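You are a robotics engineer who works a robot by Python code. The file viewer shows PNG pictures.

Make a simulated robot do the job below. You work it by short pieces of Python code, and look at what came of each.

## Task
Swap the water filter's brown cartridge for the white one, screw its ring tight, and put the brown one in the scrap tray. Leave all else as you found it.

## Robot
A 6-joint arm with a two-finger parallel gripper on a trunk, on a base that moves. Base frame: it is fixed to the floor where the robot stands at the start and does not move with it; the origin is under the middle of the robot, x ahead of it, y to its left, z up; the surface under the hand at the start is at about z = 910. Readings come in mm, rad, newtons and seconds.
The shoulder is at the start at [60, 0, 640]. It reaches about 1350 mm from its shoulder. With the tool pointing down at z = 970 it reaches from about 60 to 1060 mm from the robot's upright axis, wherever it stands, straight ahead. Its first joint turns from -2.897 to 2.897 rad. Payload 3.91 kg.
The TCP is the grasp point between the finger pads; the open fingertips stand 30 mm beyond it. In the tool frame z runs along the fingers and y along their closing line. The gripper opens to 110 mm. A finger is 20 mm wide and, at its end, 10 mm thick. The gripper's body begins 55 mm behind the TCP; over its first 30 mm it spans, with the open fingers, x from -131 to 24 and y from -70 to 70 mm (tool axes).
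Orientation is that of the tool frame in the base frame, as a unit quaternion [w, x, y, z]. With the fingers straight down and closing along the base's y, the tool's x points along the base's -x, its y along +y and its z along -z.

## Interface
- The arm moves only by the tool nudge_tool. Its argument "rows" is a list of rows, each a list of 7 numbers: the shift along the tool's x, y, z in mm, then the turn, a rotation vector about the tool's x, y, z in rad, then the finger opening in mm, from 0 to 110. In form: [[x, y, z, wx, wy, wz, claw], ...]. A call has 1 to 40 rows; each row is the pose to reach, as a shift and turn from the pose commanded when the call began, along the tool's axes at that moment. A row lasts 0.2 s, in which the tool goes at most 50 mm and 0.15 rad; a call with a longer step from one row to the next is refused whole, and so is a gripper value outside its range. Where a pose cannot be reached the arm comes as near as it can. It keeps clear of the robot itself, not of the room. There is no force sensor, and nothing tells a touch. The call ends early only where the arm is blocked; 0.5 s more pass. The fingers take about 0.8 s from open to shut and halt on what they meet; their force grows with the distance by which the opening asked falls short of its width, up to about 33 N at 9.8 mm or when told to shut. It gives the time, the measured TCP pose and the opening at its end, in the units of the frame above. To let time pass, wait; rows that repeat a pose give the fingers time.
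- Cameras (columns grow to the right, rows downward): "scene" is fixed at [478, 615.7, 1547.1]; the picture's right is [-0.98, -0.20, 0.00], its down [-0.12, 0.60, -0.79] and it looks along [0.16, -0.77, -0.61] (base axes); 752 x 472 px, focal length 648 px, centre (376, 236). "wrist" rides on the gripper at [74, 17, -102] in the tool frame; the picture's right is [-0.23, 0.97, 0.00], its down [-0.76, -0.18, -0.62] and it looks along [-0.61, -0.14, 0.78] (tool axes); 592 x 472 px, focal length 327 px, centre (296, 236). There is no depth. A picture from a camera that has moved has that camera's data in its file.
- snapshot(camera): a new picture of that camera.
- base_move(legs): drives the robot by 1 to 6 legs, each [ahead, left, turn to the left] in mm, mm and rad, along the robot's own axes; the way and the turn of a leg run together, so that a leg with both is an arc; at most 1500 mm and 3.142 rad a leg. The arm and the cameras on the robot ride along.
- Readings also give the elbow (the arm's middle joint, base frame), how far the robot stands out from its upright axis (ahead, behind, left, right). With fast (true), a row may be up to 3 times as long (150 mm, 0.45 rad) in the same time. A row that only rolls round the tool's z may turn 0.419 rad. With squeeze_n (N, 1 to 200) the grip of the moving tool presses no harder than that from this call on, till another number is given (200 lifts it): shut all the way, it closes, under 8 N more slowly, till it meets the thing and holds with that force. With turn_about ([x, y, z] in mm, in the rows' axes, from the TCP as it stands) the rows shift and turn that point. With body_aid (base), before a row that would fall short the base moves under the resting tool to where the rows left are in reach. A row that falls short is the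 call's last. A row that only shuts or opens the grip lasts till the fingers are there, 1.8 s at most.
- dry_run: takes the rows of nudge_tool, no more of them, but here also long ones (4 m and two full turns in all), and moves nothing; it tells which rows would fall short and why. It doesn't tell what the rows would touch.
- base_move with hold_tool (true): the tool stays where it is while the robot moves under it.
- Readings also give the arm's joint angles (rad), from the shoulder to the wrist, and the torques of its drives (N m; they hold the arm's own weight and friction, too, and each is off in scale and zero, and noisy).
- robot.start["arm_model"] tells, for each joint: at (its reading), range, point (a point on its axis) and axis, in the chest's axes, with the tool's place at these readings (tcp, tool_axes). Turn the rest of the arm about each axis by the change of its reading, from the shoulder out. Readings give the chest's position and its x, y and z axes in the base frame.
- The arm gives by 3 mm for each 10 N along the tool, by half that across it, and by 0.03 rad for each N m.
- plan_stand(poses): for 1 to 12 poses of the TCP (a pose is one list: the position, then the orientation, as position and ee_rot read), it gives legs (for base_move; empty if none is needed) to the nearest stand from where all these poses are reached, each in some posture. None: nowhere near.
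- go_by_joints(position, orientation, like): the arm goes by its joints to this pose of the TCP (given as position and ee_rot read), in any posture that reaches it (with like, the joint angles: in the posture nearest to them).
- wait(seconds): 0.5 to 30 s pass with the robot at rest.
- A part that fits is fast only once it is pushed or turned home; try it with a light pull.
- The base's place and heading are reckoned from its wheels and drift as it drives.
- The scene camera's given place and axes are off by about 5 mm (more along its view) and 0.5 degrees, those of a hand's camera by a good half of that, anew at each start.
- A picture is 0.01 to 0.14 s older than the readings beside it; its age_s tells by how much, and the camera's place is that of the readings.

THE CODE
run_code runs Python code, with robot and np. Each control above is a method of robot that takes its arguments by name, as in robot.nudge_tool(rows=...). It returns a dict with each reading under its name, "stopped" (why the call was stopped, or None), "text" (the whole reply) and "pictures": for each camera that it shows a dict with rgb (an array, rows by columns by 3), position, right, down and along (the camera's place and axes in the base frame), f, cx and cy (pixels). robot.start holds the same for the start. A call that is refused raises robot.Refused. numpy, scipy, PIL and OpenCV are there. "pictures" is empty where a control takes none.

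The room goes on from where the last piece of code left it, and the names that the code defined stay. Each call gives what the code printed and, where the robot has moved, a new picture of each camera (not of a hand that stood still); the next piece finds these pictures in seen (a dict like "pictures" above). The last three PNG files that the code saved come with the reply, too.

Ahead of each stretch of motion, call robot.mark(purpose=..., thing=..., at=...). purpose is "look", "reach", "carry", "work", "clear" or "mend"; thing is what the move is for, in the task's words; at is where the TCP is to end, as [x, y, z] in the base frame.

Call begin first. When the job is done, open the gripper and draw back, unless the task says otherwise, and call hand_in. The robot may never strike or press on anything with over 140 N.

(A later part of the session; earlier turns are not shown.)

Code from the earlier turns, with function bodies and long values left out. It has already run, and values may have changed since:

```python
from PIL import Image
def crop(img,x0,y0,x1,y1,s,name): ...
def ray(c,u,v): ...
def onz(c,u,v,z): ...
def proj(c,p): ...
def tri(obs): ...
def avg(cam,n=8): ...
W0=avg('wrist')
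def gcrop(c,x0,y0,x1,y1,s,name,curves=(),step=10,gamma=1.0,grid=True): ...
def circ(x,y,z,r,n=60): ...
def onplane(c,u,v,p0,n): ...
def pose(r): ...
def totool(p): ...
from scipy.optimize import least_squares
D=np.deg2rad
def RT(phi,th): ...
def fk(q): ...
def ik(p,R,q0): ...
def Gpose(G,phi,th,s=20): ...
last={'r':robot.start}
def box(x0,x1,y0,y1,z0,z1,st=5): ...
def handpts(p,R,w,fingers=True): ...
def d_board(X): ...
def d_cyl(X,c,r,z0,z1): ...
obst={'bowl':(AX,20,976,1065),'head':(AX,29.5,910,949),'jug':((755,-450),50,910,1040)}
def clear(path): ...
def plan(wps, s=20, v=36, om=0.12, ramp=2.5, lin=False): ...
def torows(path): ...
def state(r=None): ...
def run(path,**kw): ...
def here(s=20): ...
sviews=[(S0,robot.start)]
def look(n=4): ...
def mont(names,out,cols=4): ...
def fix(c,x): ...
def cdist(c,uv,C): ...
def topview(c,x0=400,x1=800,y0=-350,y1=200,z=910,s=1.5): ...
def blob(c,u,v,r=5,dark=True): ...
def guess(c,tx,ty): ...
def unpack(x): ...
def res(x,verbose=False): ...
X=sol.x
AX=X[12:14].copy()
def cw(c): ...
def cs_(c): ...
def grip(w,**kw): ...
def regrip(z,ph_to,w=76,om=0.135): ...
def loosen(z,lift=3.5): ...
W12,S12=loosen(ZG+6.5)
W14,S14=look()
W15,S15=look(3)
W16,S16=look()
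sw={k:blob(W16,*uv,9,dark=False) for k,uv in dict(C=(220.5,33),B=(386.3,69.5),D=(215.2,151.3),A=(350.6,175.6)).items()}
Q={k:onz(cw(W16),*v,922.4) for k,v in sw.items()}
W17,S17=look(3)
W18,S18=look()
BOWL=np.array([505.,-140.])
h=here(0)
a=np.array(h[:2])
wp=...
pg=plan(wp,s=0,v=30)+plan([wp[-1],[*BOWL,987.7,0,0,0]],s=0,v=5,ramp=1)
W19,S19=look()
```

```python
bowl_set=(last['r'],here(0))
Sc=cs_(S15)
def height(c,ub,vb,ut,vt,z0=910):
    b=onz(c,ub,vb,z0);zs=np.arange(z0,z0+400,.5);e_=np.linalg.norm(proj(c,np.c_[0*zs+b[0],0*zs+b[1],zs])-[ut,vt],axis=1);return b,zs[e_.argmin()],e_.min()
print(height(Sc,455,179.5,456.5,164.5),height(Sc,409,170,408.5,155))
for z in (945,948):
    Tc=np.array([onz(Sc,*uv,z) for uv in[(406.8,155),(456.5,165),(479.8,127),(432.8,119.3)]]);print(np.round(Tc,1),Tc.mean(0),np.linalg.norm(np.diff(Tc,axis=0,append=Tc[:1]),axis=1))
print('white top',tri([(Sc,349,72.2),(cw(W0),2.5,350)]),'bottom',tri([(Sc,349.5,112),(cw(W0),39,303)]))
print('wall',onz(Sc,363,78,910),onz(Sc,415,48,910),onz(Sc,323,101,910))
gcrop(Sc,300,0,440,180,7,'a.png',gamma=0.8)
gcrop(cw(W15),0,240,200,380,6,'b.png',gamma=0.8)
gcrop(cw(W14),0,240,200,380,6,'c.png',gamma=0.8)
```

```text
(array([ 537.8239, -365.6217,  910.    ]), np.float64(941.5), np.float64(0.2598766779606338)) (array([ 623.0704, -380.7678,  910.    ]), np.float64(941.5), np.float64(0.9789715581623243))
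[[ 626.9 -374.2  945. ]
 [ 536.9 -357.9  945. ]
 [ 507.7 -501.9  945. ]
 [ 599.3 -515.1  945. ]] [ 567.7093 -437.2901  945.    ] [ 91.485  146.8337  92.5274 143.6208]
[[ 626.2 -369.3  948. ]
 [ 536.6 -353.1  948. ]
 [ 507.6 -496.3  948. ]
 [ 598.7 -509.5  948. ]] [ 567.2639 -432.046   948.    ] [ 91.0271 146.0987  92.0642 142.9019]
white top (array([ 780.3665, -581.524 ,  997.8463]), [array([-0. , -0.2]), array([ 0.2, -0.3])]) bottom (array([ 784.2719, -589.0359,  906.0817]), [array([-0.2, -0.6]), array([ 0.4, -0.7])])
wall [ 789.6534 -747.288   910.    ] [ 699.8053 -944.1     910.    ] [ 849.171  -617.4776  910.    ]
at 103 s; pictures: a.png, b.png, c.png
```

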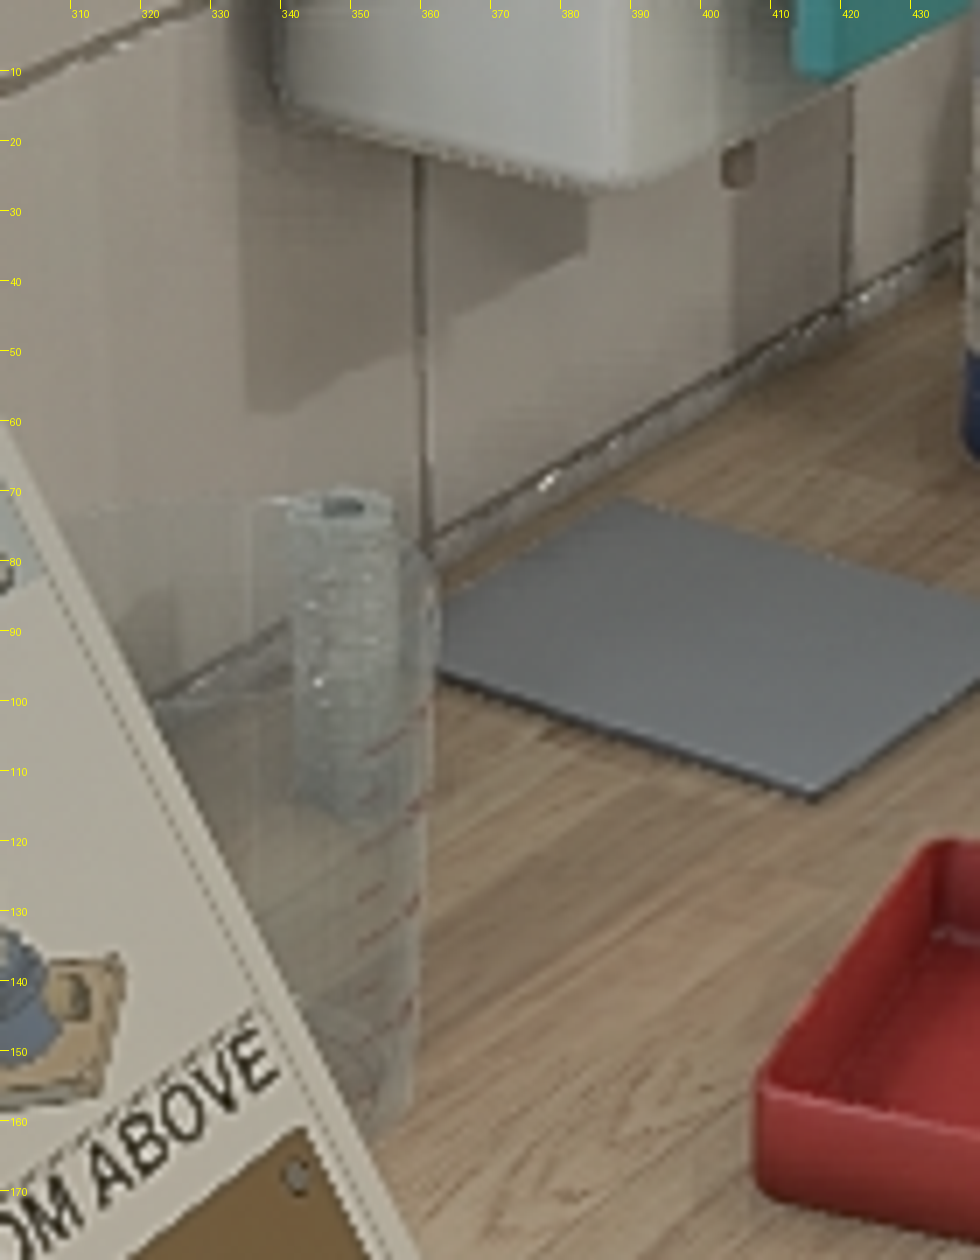

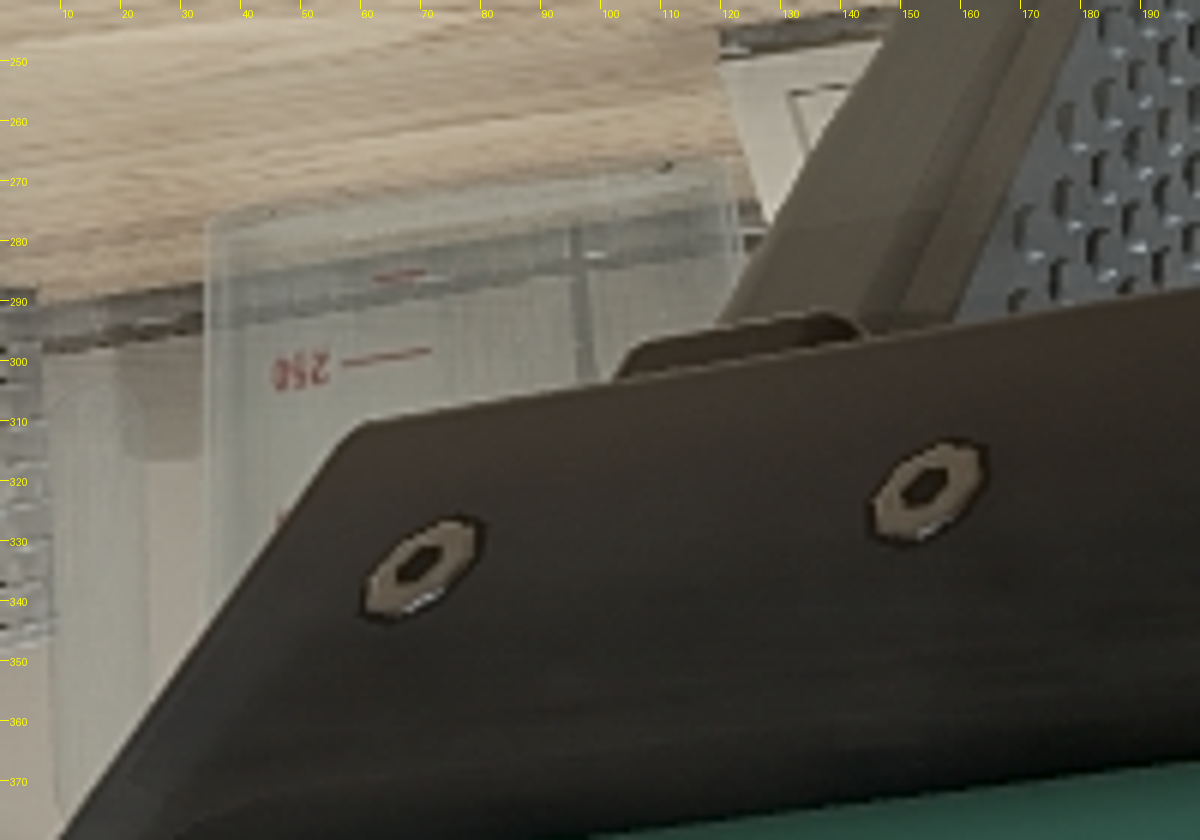

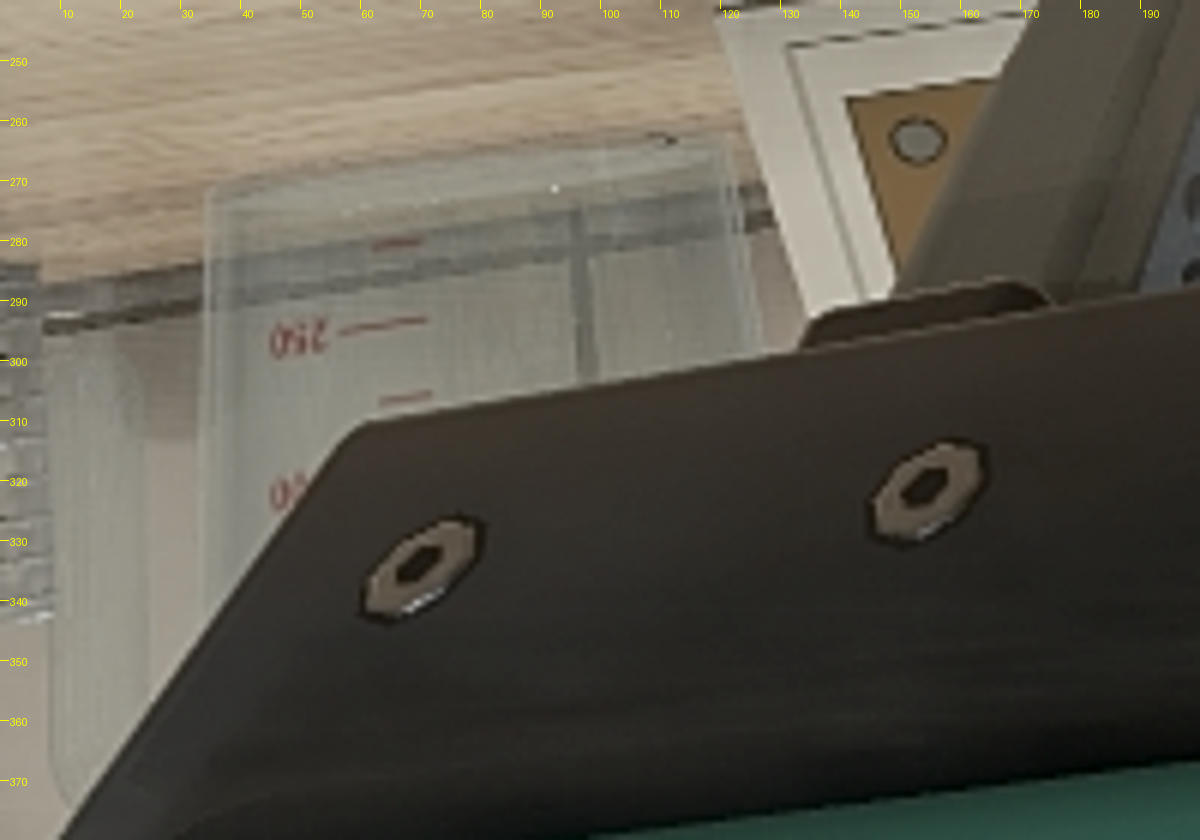

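```python
AX2=np.array([650.4,81.0])
obst['cart']=(AX2,15.5,966,1056);obst.pop('bowl');obst['bowl']=((503,-140),22,910,1010);obst['ring']=((543,-34),29.5,910,932);obst['jug']=((775,-410),62,910,1070)
robot.mark(purpose='clear',thing='clear bowl',at=[*BOWL,1060])
grip(68);W20,S20=look(3)
robot.mark(purpose='reach',thing='brown cartridge',at=list(Gpose([*AX2,1026],-101,-45,22)[0]))
h=here(22)
wp=[h,[h[0],h[1],1020,0,0,68],[530,-90,1070,-25,-6,66],[605,5,1090,-75,-28,62],[*(AX2+[-6,-30]),1056,-101,-45,58],[*AX2,1026,-101,-45,56]]
ph_=plan(wp,s=22,v=34,om=0.135);print(len(ph_),clear(ph_));print(robot.dry_run(rows=torows(ph_))['text'])
```

```text
t 104.4 p [ 503.1 -140.1  988.7] err(base) [-1.9 -0.1  1. ] rot err [0.002 0.002 0.   ] w 68.7 stop None 
  q [0.309, -0.223, 0.0, 1.939, 0.002, 1.426, -0.307] tq [-1.48, -12.12, 0.66, -22.17, 0.13, -0.04, -0.09]
21 {'board': np.float64(75.6), 'top': np.float64(54.2), 'head': np.float64(64.3), 'jug': np.float64(204.0), 'cart': np.float64(12.4), 'bowl': np.float64(12.1), 'ring': np.float64(50.2)}
every row is in reach
at 104 s; pictures: scene, wrist
```

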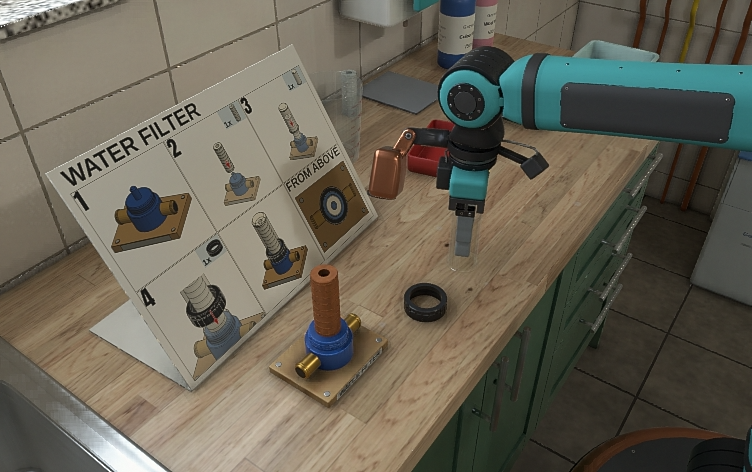

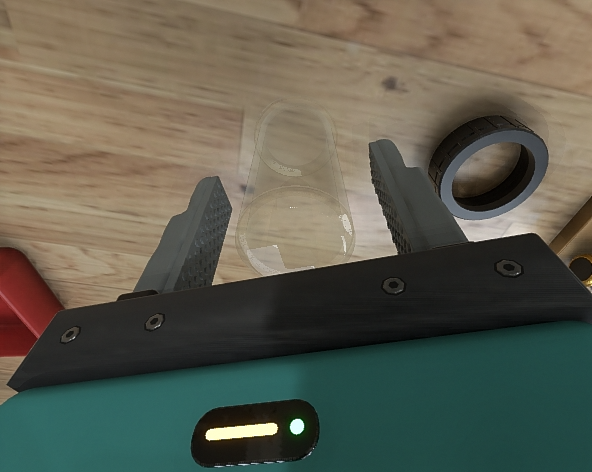

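```python
run(ph_);W21,S21=look()
gcrop(cw(W21),200,100,420,290,5,'a.png',gamma=0.7,curves=[(circ(*AX2,1056,15.3),(255,255,0))])
```

```text
t 109.4 p [ 646.4   66.3 1043. ] err(base) [-1.   0.6  1.4] rot err [0.    0.001 0.001] w 56.3 stop None 
  q [0.136, -0.056, 0.0, 1.792, 0.798, 1.414, 1.489] tq [-0.56, -22.42, 0.51, -22.01, 0.83, 0.26, -0.2]
at 109 s; pictures: scene, wrist, a.png
```

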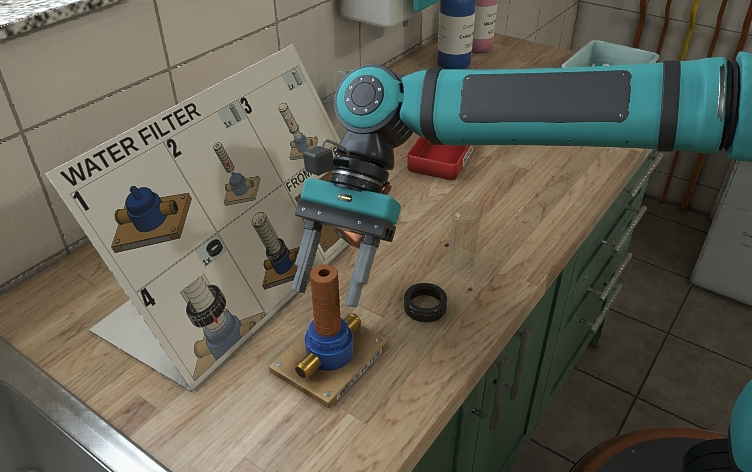

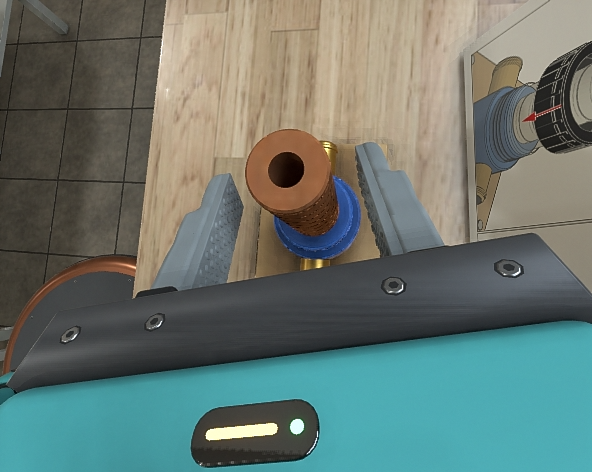

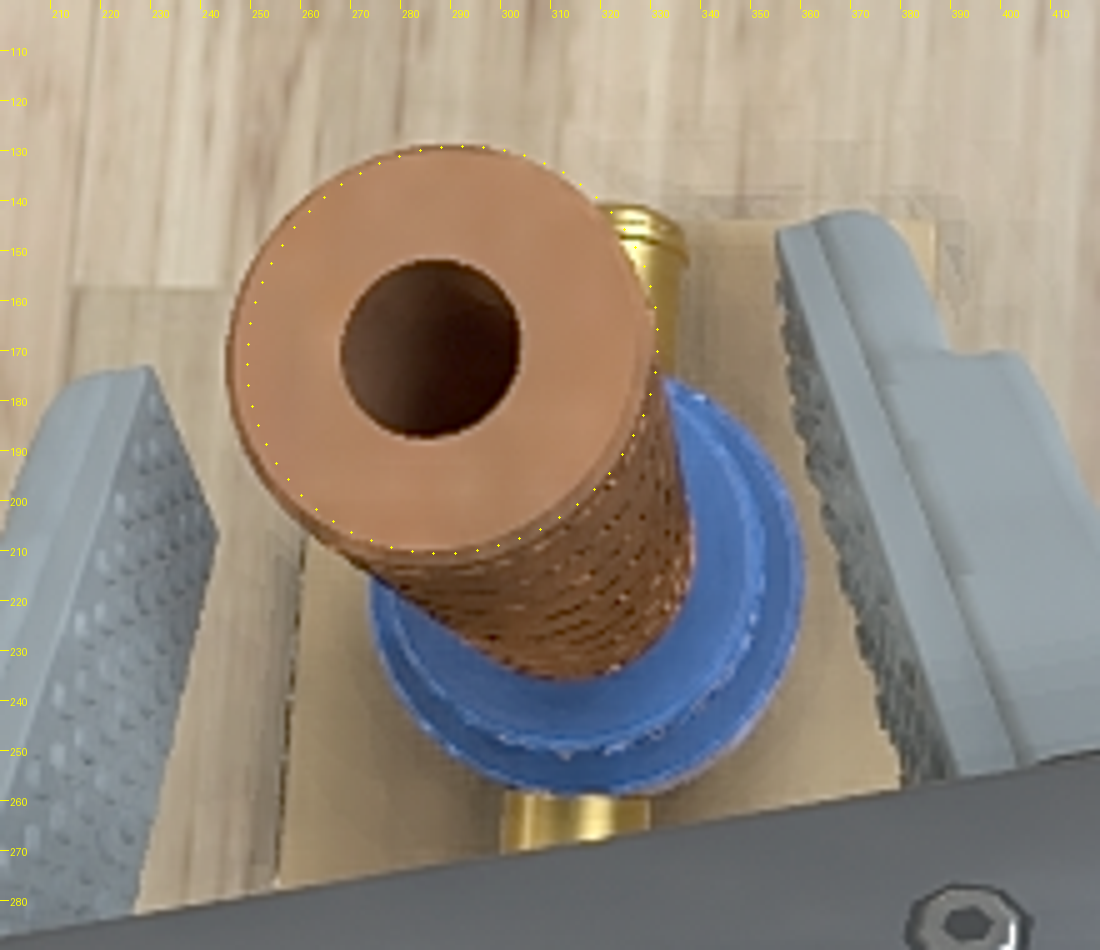

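```python
robot.mark(purpose='work',thing='brown cartridge',at=list(Gpose([*AX2,1081],-101,-45,22)[0]))
grip(0);brown_grip=last['r']
h=here(22)
run(plan([h,[h[0],h[1],h[2]+55,h[3],h[4],0]],s=22,v=12,ramp=2));W22,S22=look()
gcrop(cs_(S22),280,220,380,390,7,'a.png',gamma=0.7,curves=[(circ(*AX2,966.5,24),(255,0,0))])
```

```text
t 110.2 p [ 646.5   66.2 1043.1] err(base) [-0.9  0.5  1.5] rot err [ 0.001  0.001 -0.001] w 30.0 stop None 
  q [0.136, -0.056, 0.0, 1.792, 0.799, 1.415, 1.489] tq [-0.63, -22.49, 0.25, -21.84, 0.9, 0.23, -0.19]
t 112.0 p [ 645.3   67.8 1098.6] err(base) [-2.1  2.1  2. ] rot err [0.    0.003 0.005] w 30.0 stop None 
  q [0.134, -0.059, 0.0, 1.696, 0.789, 1.484, 1.562] tq [-1.24, -22.8, 0.38, -21.99, 1.08, 0.2, -0.13]
at 112 s; pictures: scene, wrist, a.png
```

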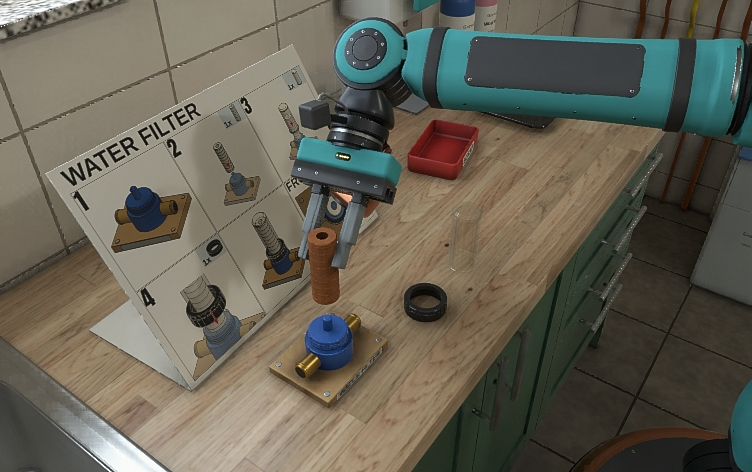

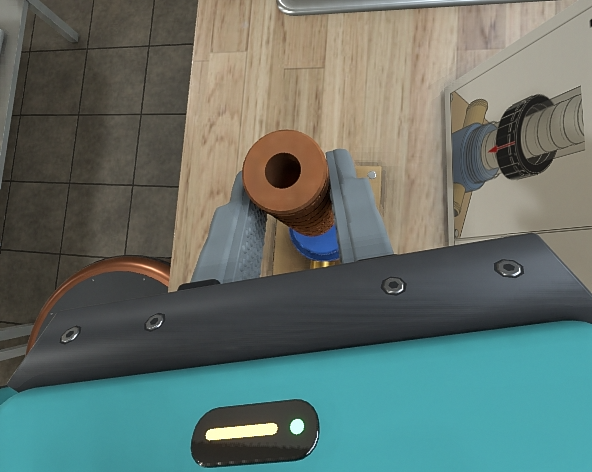

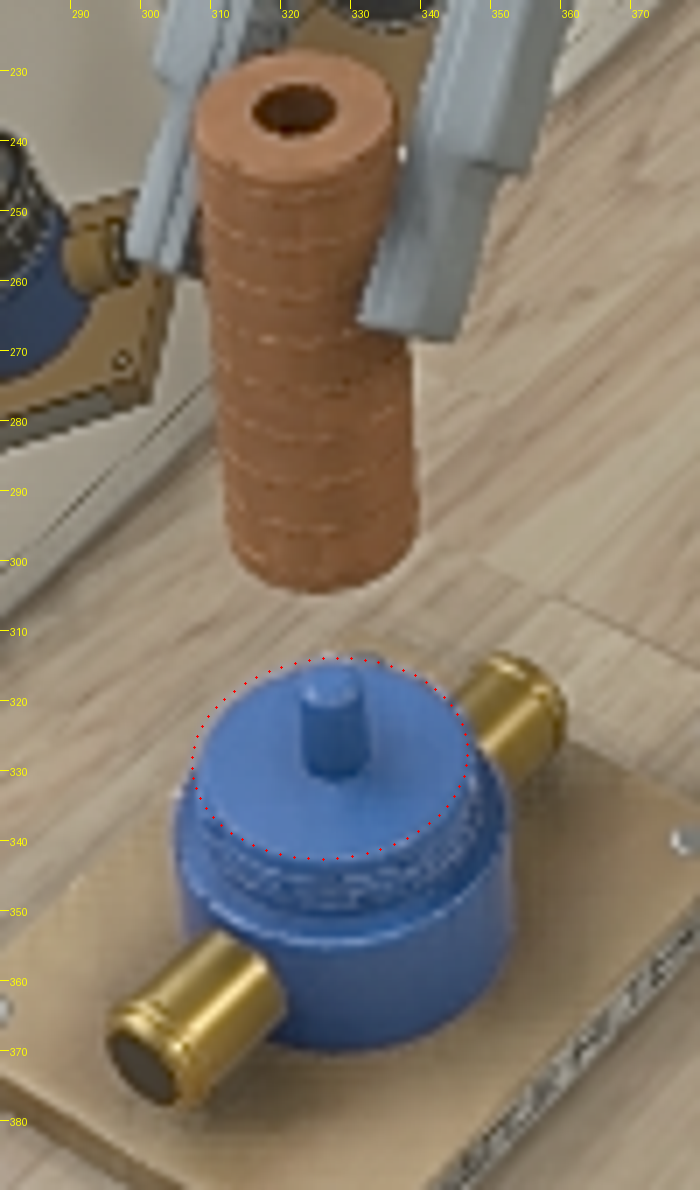

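```python
obst.pop('cart');obst['spigot']=(AX2,24,910,990)
GT=np.array([570.7,-429.8])
robot.mark(purpose='carry',thing='brown cartridge',at=list(Gpose([*GT,928],-101,45,22)[0]))
wp=[here(22),[628,-30,1090,-101,-28,0],[592,-250,1060,-101,15,0],[*(GT+[3,12]),1005,-101,43,0],[*GT,972,-101,45,0]]
pi_=plan(wp,s=22,v=38,om=0.13);print(len(pi_),clear([(p,R,30) for p,R,w in pi_]),clear([(*Gpose([*GT,928],-101,45,22),45)]));print(robot.dry_run(rows=torows(pi_))['text'])
run(pi_);W23,S23=look()
Tc=np.array([onz(Sc,*uv,941.5) for uv in[(406.8,155),(456.5,165),(479.8,127),(432.8,119.3)]])
def poly(Pn,n=25): return np.vstack([np.linspace(Pn[i],Pn[(i+1)%len(Pn)],n) for i in range(len(Pn))])
gcrop(cw(W23),100,0,500,290,3.5,'a.png',gamma=0.7,curves=[(poly(Tc),(255,255,0))])
```

```text
17 {'board': np.float64(51.1), 'top': np.float64(49.3), 'head': np.float64(120.4), 'jug': np.float64(76.2), 'bowl': np.float64(78.5), 'ring': np.float64(116.1), 'spigot': np.float64(79.4)} {'board': np.float64(32.7), 'top': np.float64(5.3), 'head': np.float64(290.3), 'jug': np.float64(76.8), 'bowl': np.float64(89.3), 'ring': np.float64(196.4), 'spigot': np.float64(279.4)}
every row is in reach
t 116.1 p [ 570.4 -415.1  988.9] err(base) [-3.3 -0.6  1.3] rot err [-0.001  0.002  0.003] w 30.0 stop None 
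  q [0.468, 0.021, 0.0, 1.808, -0.822, 1.194, 1.567] tq [-1.11, -27.43, 0.59, -21.75, -1.1, 0.15, -0.09]
at 116 s; pictures: scene, wrist, a.png
```

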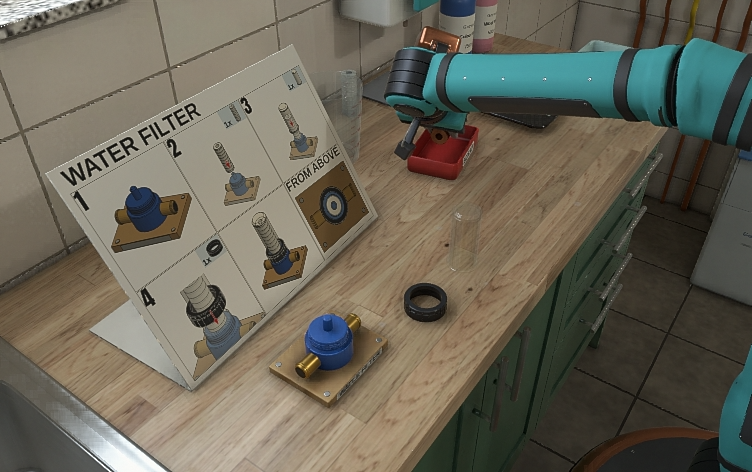

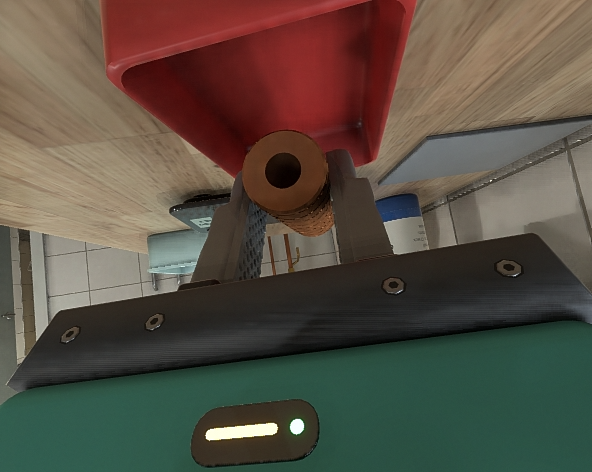

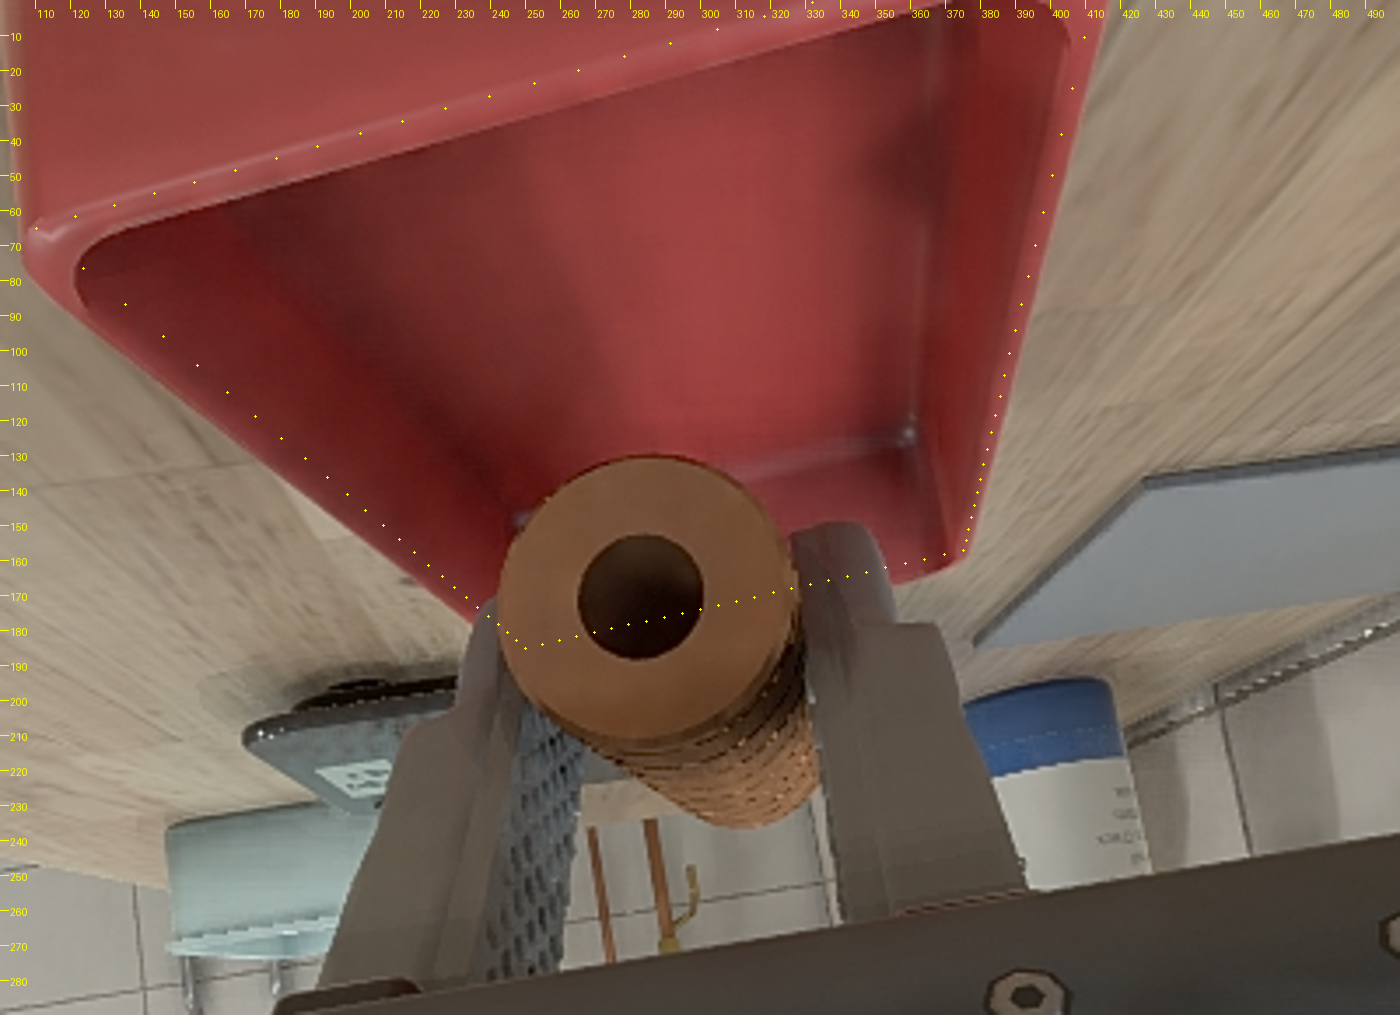

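```python
print(tri([(Sc,434.5,133),(cw(W23),360,124)]))
run(plan([here(22),[*(GT+[1.5,0]),937,-101,45,0],[*(GT+[1.5,0]),927.5,-101,45,0]],s=22,v=14,ramp=2.5))
W24,S24=look(2)
gcrop(cs_(S22),440,130,490,180,14,'a.png',gamma=0.9,grid=False)
im=Image.open('a.png').rotate(-62,Image.BICUBIC);im.save('a.png')
```

```text
(array([ 594.4846, -511.2876,  918.5206]), [array([-0.2, -0.4]), array([-0.9, -0.9])])
t 117.7 p [ 574.3 -414.9  944.6] err(base) [-0.9 -0.4  1.5] rot err [-0.001  0.001 -0.002] w 30.0 stop None 
  q [0.466, 0.042, 0.0, 1.868, -0.848, 1.14, 1.634] tq [-0.86, -27.83, 0.27, -20.67, -0.79, 0.15, -0.11]
at 118 s; pictures: scene, wrist, a.png
```

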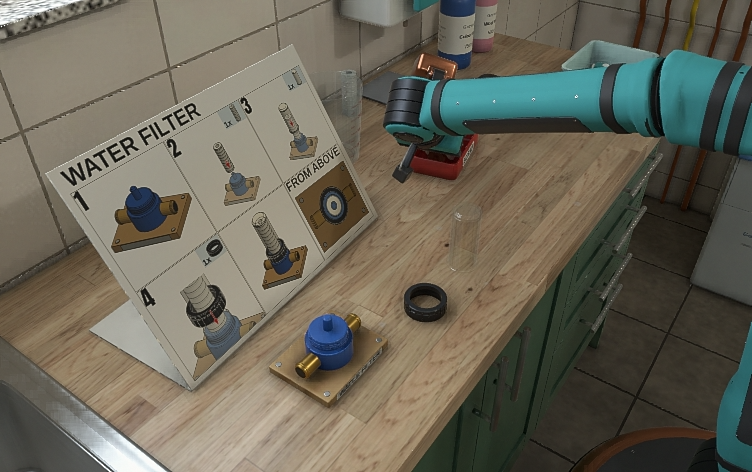

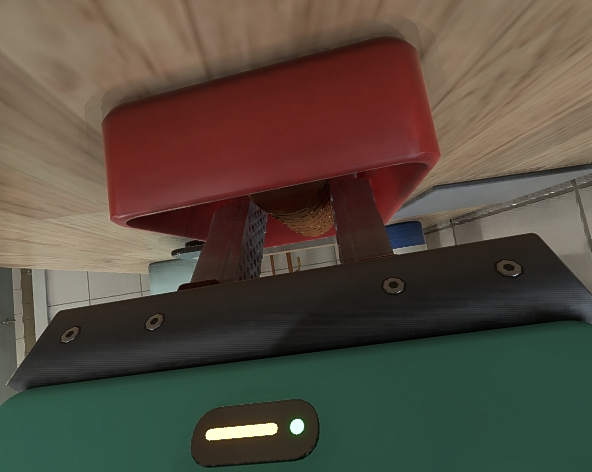

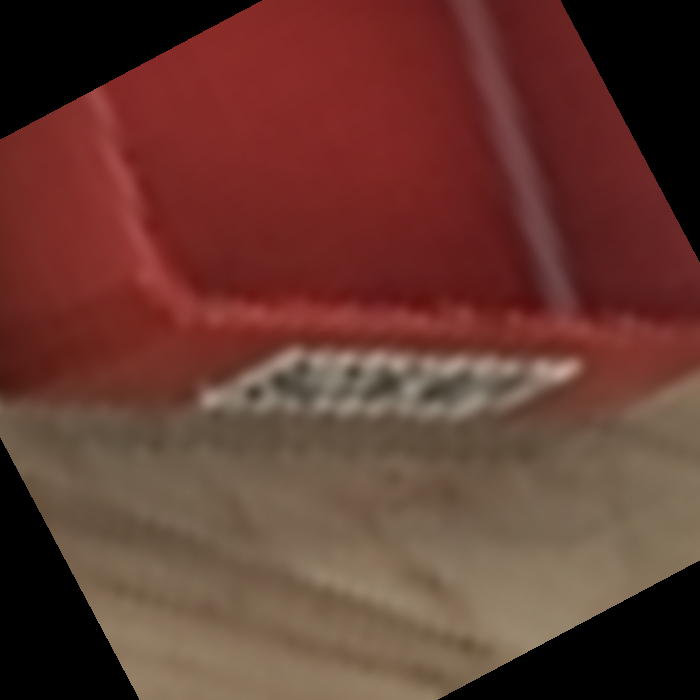

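```python
robot.mark(purpose='clear',thing='brown cartridge',at=list(Gpose([*GT,990],-101,45,22)[0]))
grip(44)
WC=np.array([780.4,-581.5])
obst['white']=(WC,16,910,1000);obst['handle']=((752,-500),25,920,1070)
wd=np.array([.415,.910]);wn=np.array([.910,-.415]);wall0=np.array([789.7,-747.3])
def d_more(path):
    o=[1e9,1e9]
    for p,R,w in path:
        Xp=handpts(p,R,w);a=Xp[:,:2]@wd;n=(Xp[:,:2]-wall0)@wn
        o[0]=min(o[0],-n.max())
        o[1]=min(o[1],np.sqrt(np.maximum(a-aD,0)**2+np.maximum(-115-n,0)**2+np.maximum(zD-Xp[:,2],0)**2).min())
    return np.round(o,1)
pD=onplane(Sc,339,14,[*wall0,0],np.r_[wn,0]);aD=pD[:2]@wd;zD=pD[2];print('dispenser',pD,aD,WC@wd,(WC-wall0)@wn,onz(Sc,390,26,zD))
robot.mark(purpose='reach',thing='white cartridge',at=list(Gpose([*WC,975],-24,45,18)[0]))
h=here(22);hv=np.array([np.cos(D(-24)),np.sin(D(-24))])
wp=[h,[h[0],h[1],975,-101,45,44],[600,-480,1010,-70,45,48],[*(WC-100*hv),1010,-24,45,52]]
pj=plan(wp,s=22,v=34,om=0.13);print(len(pj),clear(pj),d_more(pj));print(robot.dry_run(rows=torows(pj))['text'])
```

```text
t 118.2 p [ 573.7 -414.6  943.2] err(base) [-1.5 -0.1  0.1] rot err [ 0.     0.002 -0.   ] w 44.2 stop None 
  q [0.466, 0.044, 0.0, 1.868, -0.846, 1.14, 1.632] tq [-1.47, -29.02, 0.43, -21.65, -1.05, 0.25, -0.11]
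dispenser [ 821.7547 -677.0114 1079.1269] -275.05214377515927 -205.29900000000004 -77.27000000000004 [ 706.3433 -630.1424 1079.1269]
15 {'board': np.float64(33.8), 'top': np.float64(11.2), 'head': np.float64(292.9), 'jug': np.float64(54.3), 'bowl': np.float64(93.3), 'ring': np.float64(197.9), 'spigot': np.float64(281.2), 'white': np.float64(75.9), 'handle': np.float64(14.0)} [138.7  36.1]
every row is in reach
at 118 s; pictures: scene, wrist
```

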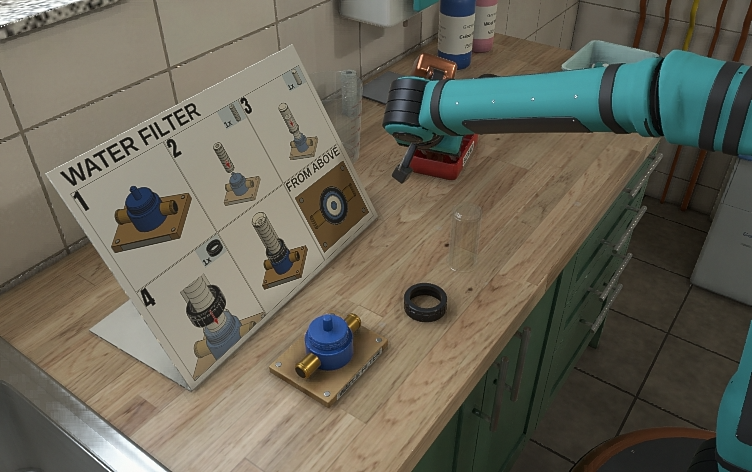

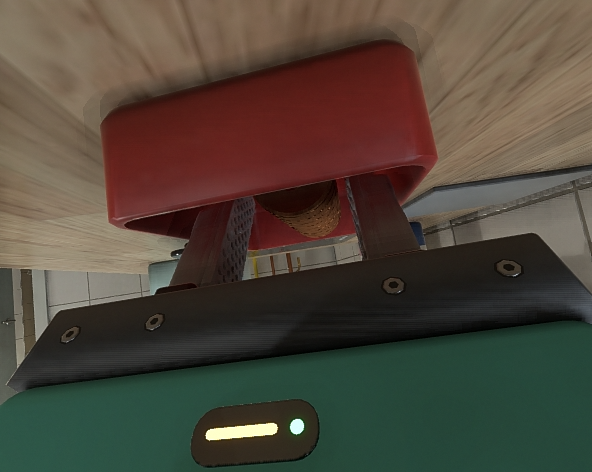

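```python
def vline(c,u,v):
    o,d=ray(c,u,v);t=d[:2]/np.linalg.norm(d[:2]);return o[:2],np.array([-t[1],t[0]]),t
Ls=[vline(cw(W15),34.5,280),vline(cw(W15),122,270),vline(Sc,358.7,152)]
s_=least_squares(lambda x:[abs((x[:2]-o)@n)-x[2] for o,n,t in Ls],[775,-410,55]);JUG=s_.x;print(JUG)
for u in (8,24):
    o,n,t=vline(cw(W15),u,330);print(u,[np.round(o+t*k) for k in (480,520,560,600,640)])
gcrop(Sc,290,50,400,180,8,'a.png',gamma=0.8,curves=[(circ(*JUG[:2],910,JUG[2]),(255,0,0)),(circ(*JUG[:2],1050,JUG[2]+3),(255,0,0))])
obst['jug']=(JUG[:2],JUG[2]+5,910,1070)
wp=[h,[h[0],h[1],975,-101,45,44],[590,-480,1010,-70,45,48],[*(WC-130*hv),1010,-24,45,52]]
pj=plan(wp,s=22,v=34,om=0.13);print(len(pj),clear(pj),d_more(pj))
```

```text
[ 772.3587 -400.2205   50.1099]
8 [array([ 677., -400.]), array([ 700., -433.]), array([ 722., -466.]), array([ 745., -498.]), array([ 768., -531.])]
24 [array([ 688., -392.]), array([ 711., -424.]), array([ 735., -457.]), array([ 759., -489.]), array([ 782., -521.])]
15 {'board': np.float64(33.8), 'top': np.float64(11.2), 'head': np.float64(292.9), 'jug': np.float64(76.3), 'bowl': np.float64(93.3), 'ring': np.float64(197.9), 'spigot': np.float64(281.2), 'white': np.float64(104.7), 'handle': np.float64(39.1)} [168.7  60.1]
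at 118 s; pictures: a.png
```

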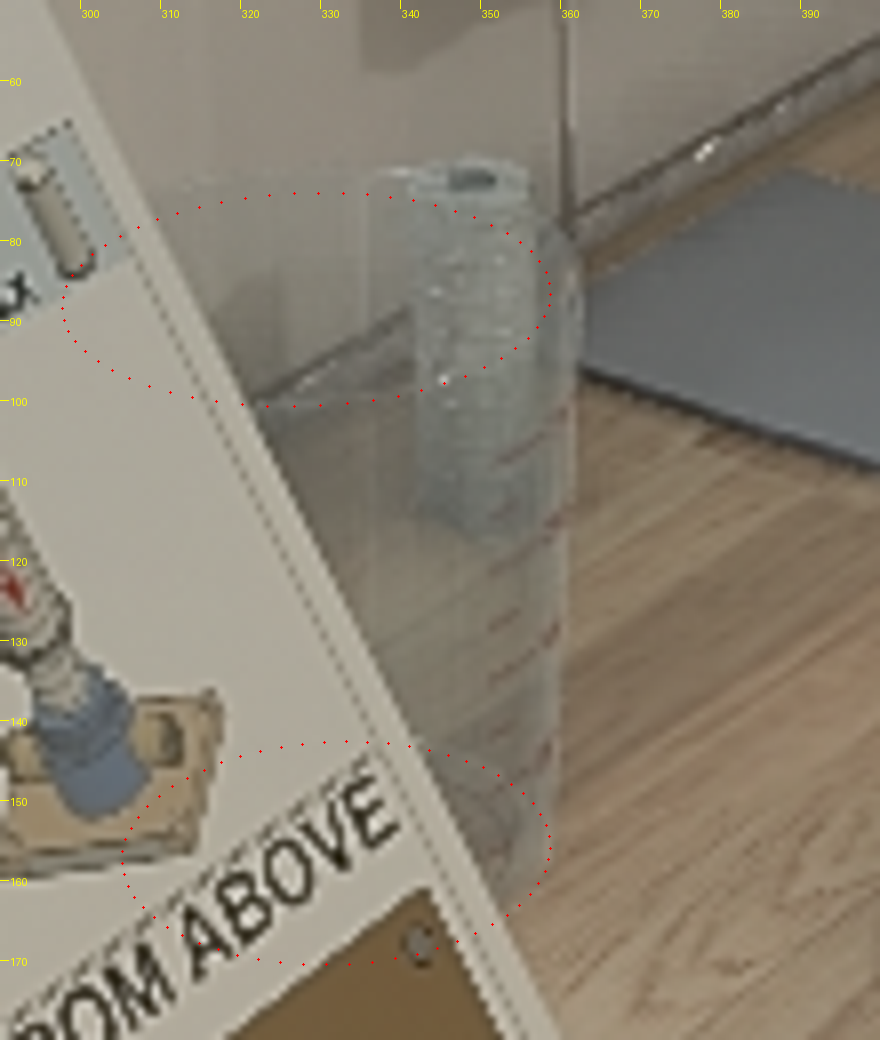

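```python
run(pj);W25,S25=look()
gcrop(cw(W25),200,60,560,290,4,'a.png',gamma=0.9,curves=[(circ(*WC,910,15.7),(255,0,0)),(circ(*WC,999.5,15.7),(255,0,0)),(circ(*JUG[:2],910,50),(0,255,0))])
```

```text
t 121.8 p [ 645.  -522.1 1026.9] err(base) [-2.4  0.2  1.3] rot err [ 0.002  0.    -0.001] w 51.4 stop None 
  q [0.798, 0.087, 0.0, 1.663, 0.428, 0.686, -0.613] tq [-0.88, -32.12, 0.22, -22.84, 0.5, -0.66, -0.12]
at 122 s; pictures: scene, wrist, a.png
```

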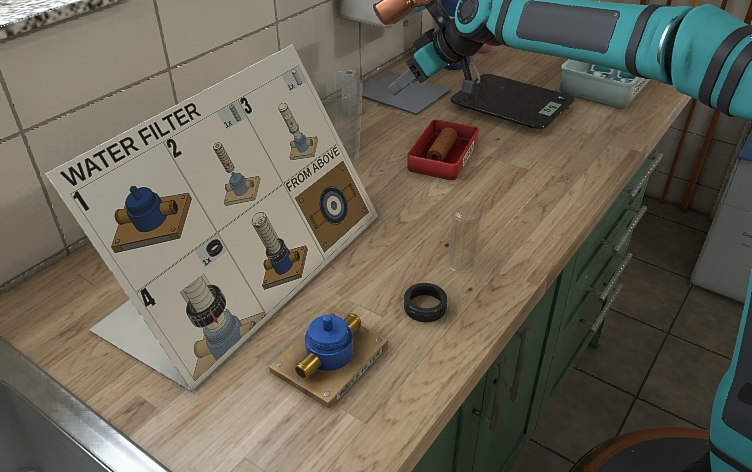

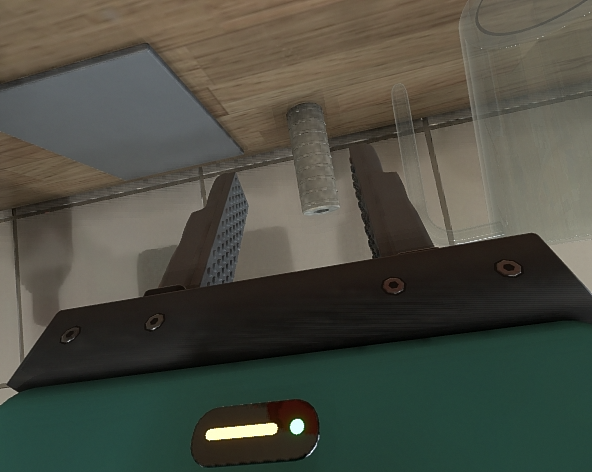

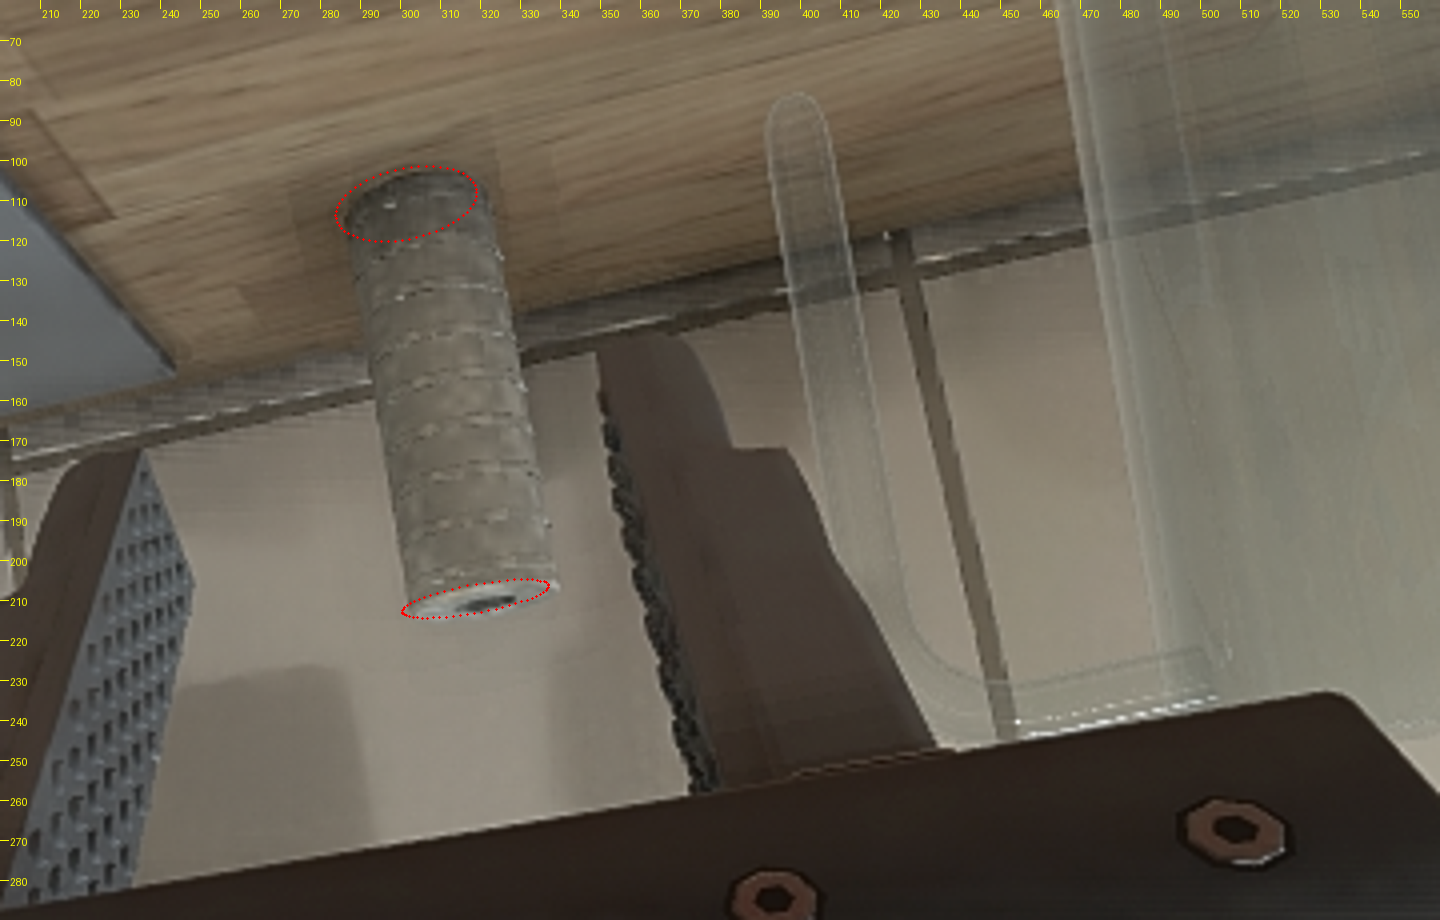

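```python
pt,e_=tri([(Sc,349,72.2),(cw(W25),321.2,210.3),(cw(W0),2.5,350)]);print(pt,e_,onz(cw(W25),303.8,111.8,910))
def x2(L1,L2): return np.linalg.solve(np.array([L1[1],L2[1]]),[L1[0]@L1[1],L2[0]@L2[1]])
HB=x2(vline(cw(W15),16,330),vline(cw(W25),402,120));print('handle bar',HB,(HB-pt[:2])@wd,(HB-pt[:2])@wn)
WC=pt[:2].copy();obst['white']=(WC,16,910,1000);obst['handle']=(HB,12,930,1052);obst['handle2']=((HB+JUG[:2])/2,30,1030,1052)
def d_more(path):
    o=[1e9,1e9]
    for p,R,w in path:
        Xp=handpts(p,R,w);a=Xp[:,:2]@wd;n=(Xp[:,:2]-wall0)@wn
        o[0]=min(o[0],-n.max())
        o[1]=min(o[1],np.sqrt(np.maximum(a-aD,0)**2+np.maximum(-135-n,0)**2+np.maximum(zD-Xp[:,2],0)**2).min())
    return np.round(o,1)
for th in (45,52):
  for ph in (-24,-18,-12,-6,0):
    pp=[(*Gpose([*WC,z],ph,th,15),50) for z in (972,990)];c_=clear(pp);print(th,ph,{k:float(c_[k]) for k in('top','jug','handle','handle2','white')},d_more(pp))
```

```text
[ 779.0729 -578.4856  999.7959] [array([ 0.2, -0.4]), array([-0., -1.]), array([0.4, 0.2])] [ 782.4951 -580.4898  910.    ]
handle bar [ 753.2842 -495.873 ] 64.47522319699402 -57.75193047026986
45 -24 {'top': 44.3, 'jug': 47.0, 'handle': -5.0, 'handle2': 24.6, 'white': 9.0} [36.2 13.4]
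45 -18 {'top': 44.3, 'jug': 54.4, 'handle': 0.6, 'handle2': 31.0, 'white': 9.0} [32.1  7.2]
45 -12 {'top': 44.3, 'jug': 59.9, 'handle': 5.5, 'handle2': 36.2, 'white': 9.0} [28.5  0.3]
45 -6 {'top': 44.3, 'jug': 63.7, 'handle': 9.5, 'handle2': 40.1, 'white': 9.0} [25.5  0. ]
45 0 {'top': 44.3, 'jug': 67.9, 'handle': 13.5, 'handle2': 44.2, 'white': 9.0} [23.  0.]
52 -24 {'top': 44.9, 'jug': 47.0, 'handle': -5.0, 'handle2': 24.6, 'white': 9.0} [54.2 16.1]
52 -18 {'top': 44.9, 'jug': 54.4, 'handle': 0.6, 'handle2': 31.0, 'white': 9.0} [50.   8.5]
52 -12 {'top': 44.9, 'jug': 59.9, 'handle': 5.5, 'handle2': 36.2, 'white': 9.0} [46.1  0.6]
52 -6 {'top': 44.9, 'jug': 64.4, 'handle': 10.3, 'handle2': 40.8, 'white': 9.0} [42.5  0. ]
52 0 {'top': 44.9, 'jug': 69.8, 'handle': 16.6, 'handle2': 46.4, 'white': 9.0} [39.4  0. ]
at 122 s; pictures: none, as the robot has not moved
```

```python
gcrop(cs_(S12),270,100,400,340,5,'a.png',gamma=0.8,curves=[(pose(sviews[12][1])[0]+np.vstack([box(-133,-90,-42,42,-130,-57,43),box(-27,27,-58,58,-115,-75,40),box(-24,24,-58,58,-75,-55,40)])@pose(sviews[12][1])[1].T,(255,255,0))])
print('grout',tri([(Sc,360.5,78),(cw(W25),201.5,177)]),tri([(Sc,360.5,78),(cw(W25),425.5,128.5)]))
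g1=x2(vline(Sc,360,50),vline(cw(W25),203,190));print(g1,(g1-wall0)@wn)
g2=x2(vline(cw(W15),96.5,298),vline(cw(W25),440,195));print(g2,(g2-wall0)@wn)
print('strip',[(np.round(q),round((q[:2]-wall0)@wn,1)) for q in (onz(cw(W25),260,154,910),onz(cw(W25),450,113,910),onz(cw(W25),50,201,910))])
hd=(HB-JUG[:2])/np.linalg.norm(HB-JUG[:2]);hn=np.array([-hd[1],hd[0],0])
for uv in [(399,83),(391.5,100),(407,100),(409,200),(424,200),(420,235),(440,246),(440,230),(500,223),(502,235)]:
    q=onplane(cw(W25),*uv,[*HB,0],hn);print(uv,np.round((q[:2]-JUG[:2])@hd,1),np.round(q[2],1))
gcrop(cs_(S25),310,0,500,130,6,'b.png',gamma=0.8)
```

```text
grout (array([ 790.482 , -726.391 ,  921.4488]), [array([ 0.1, -0.9]), array([ 0.3, -1.7])]) (array([ 730.3061, -487.736 , 1005.7541]), [array([ 2.7, 12.7]), array([-5. , 44.2])])
[ 790.8594 -727.9342] -6.981736032925118
[ 894.7264 -502.0915] -6.187489355790786
strip [(array([ 823., -665.,  910.]), np.float64(-4.1)), (array([ 910., -478.,  910.]), np.float64(-2.5)), (array([ 712., -914.,  910.]), np.float64(-1.1))]
(399, 83) 94.6 937.8
(391.5, 100) 101.3 947.4
(407, 100) 92.0 950.8
(409, 200) 103.5 1015.5
(424, 200) 94.8 1017.6
(420, 235) 101.4 1038.8
(440, 246) 91.4 1047.7
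(440, 230) 89.5 1038.0
(500, 223) 57.4 1040.5
(502, 235) 57.9 1047.5
at 122 s; pictures: a.png, b.png
```

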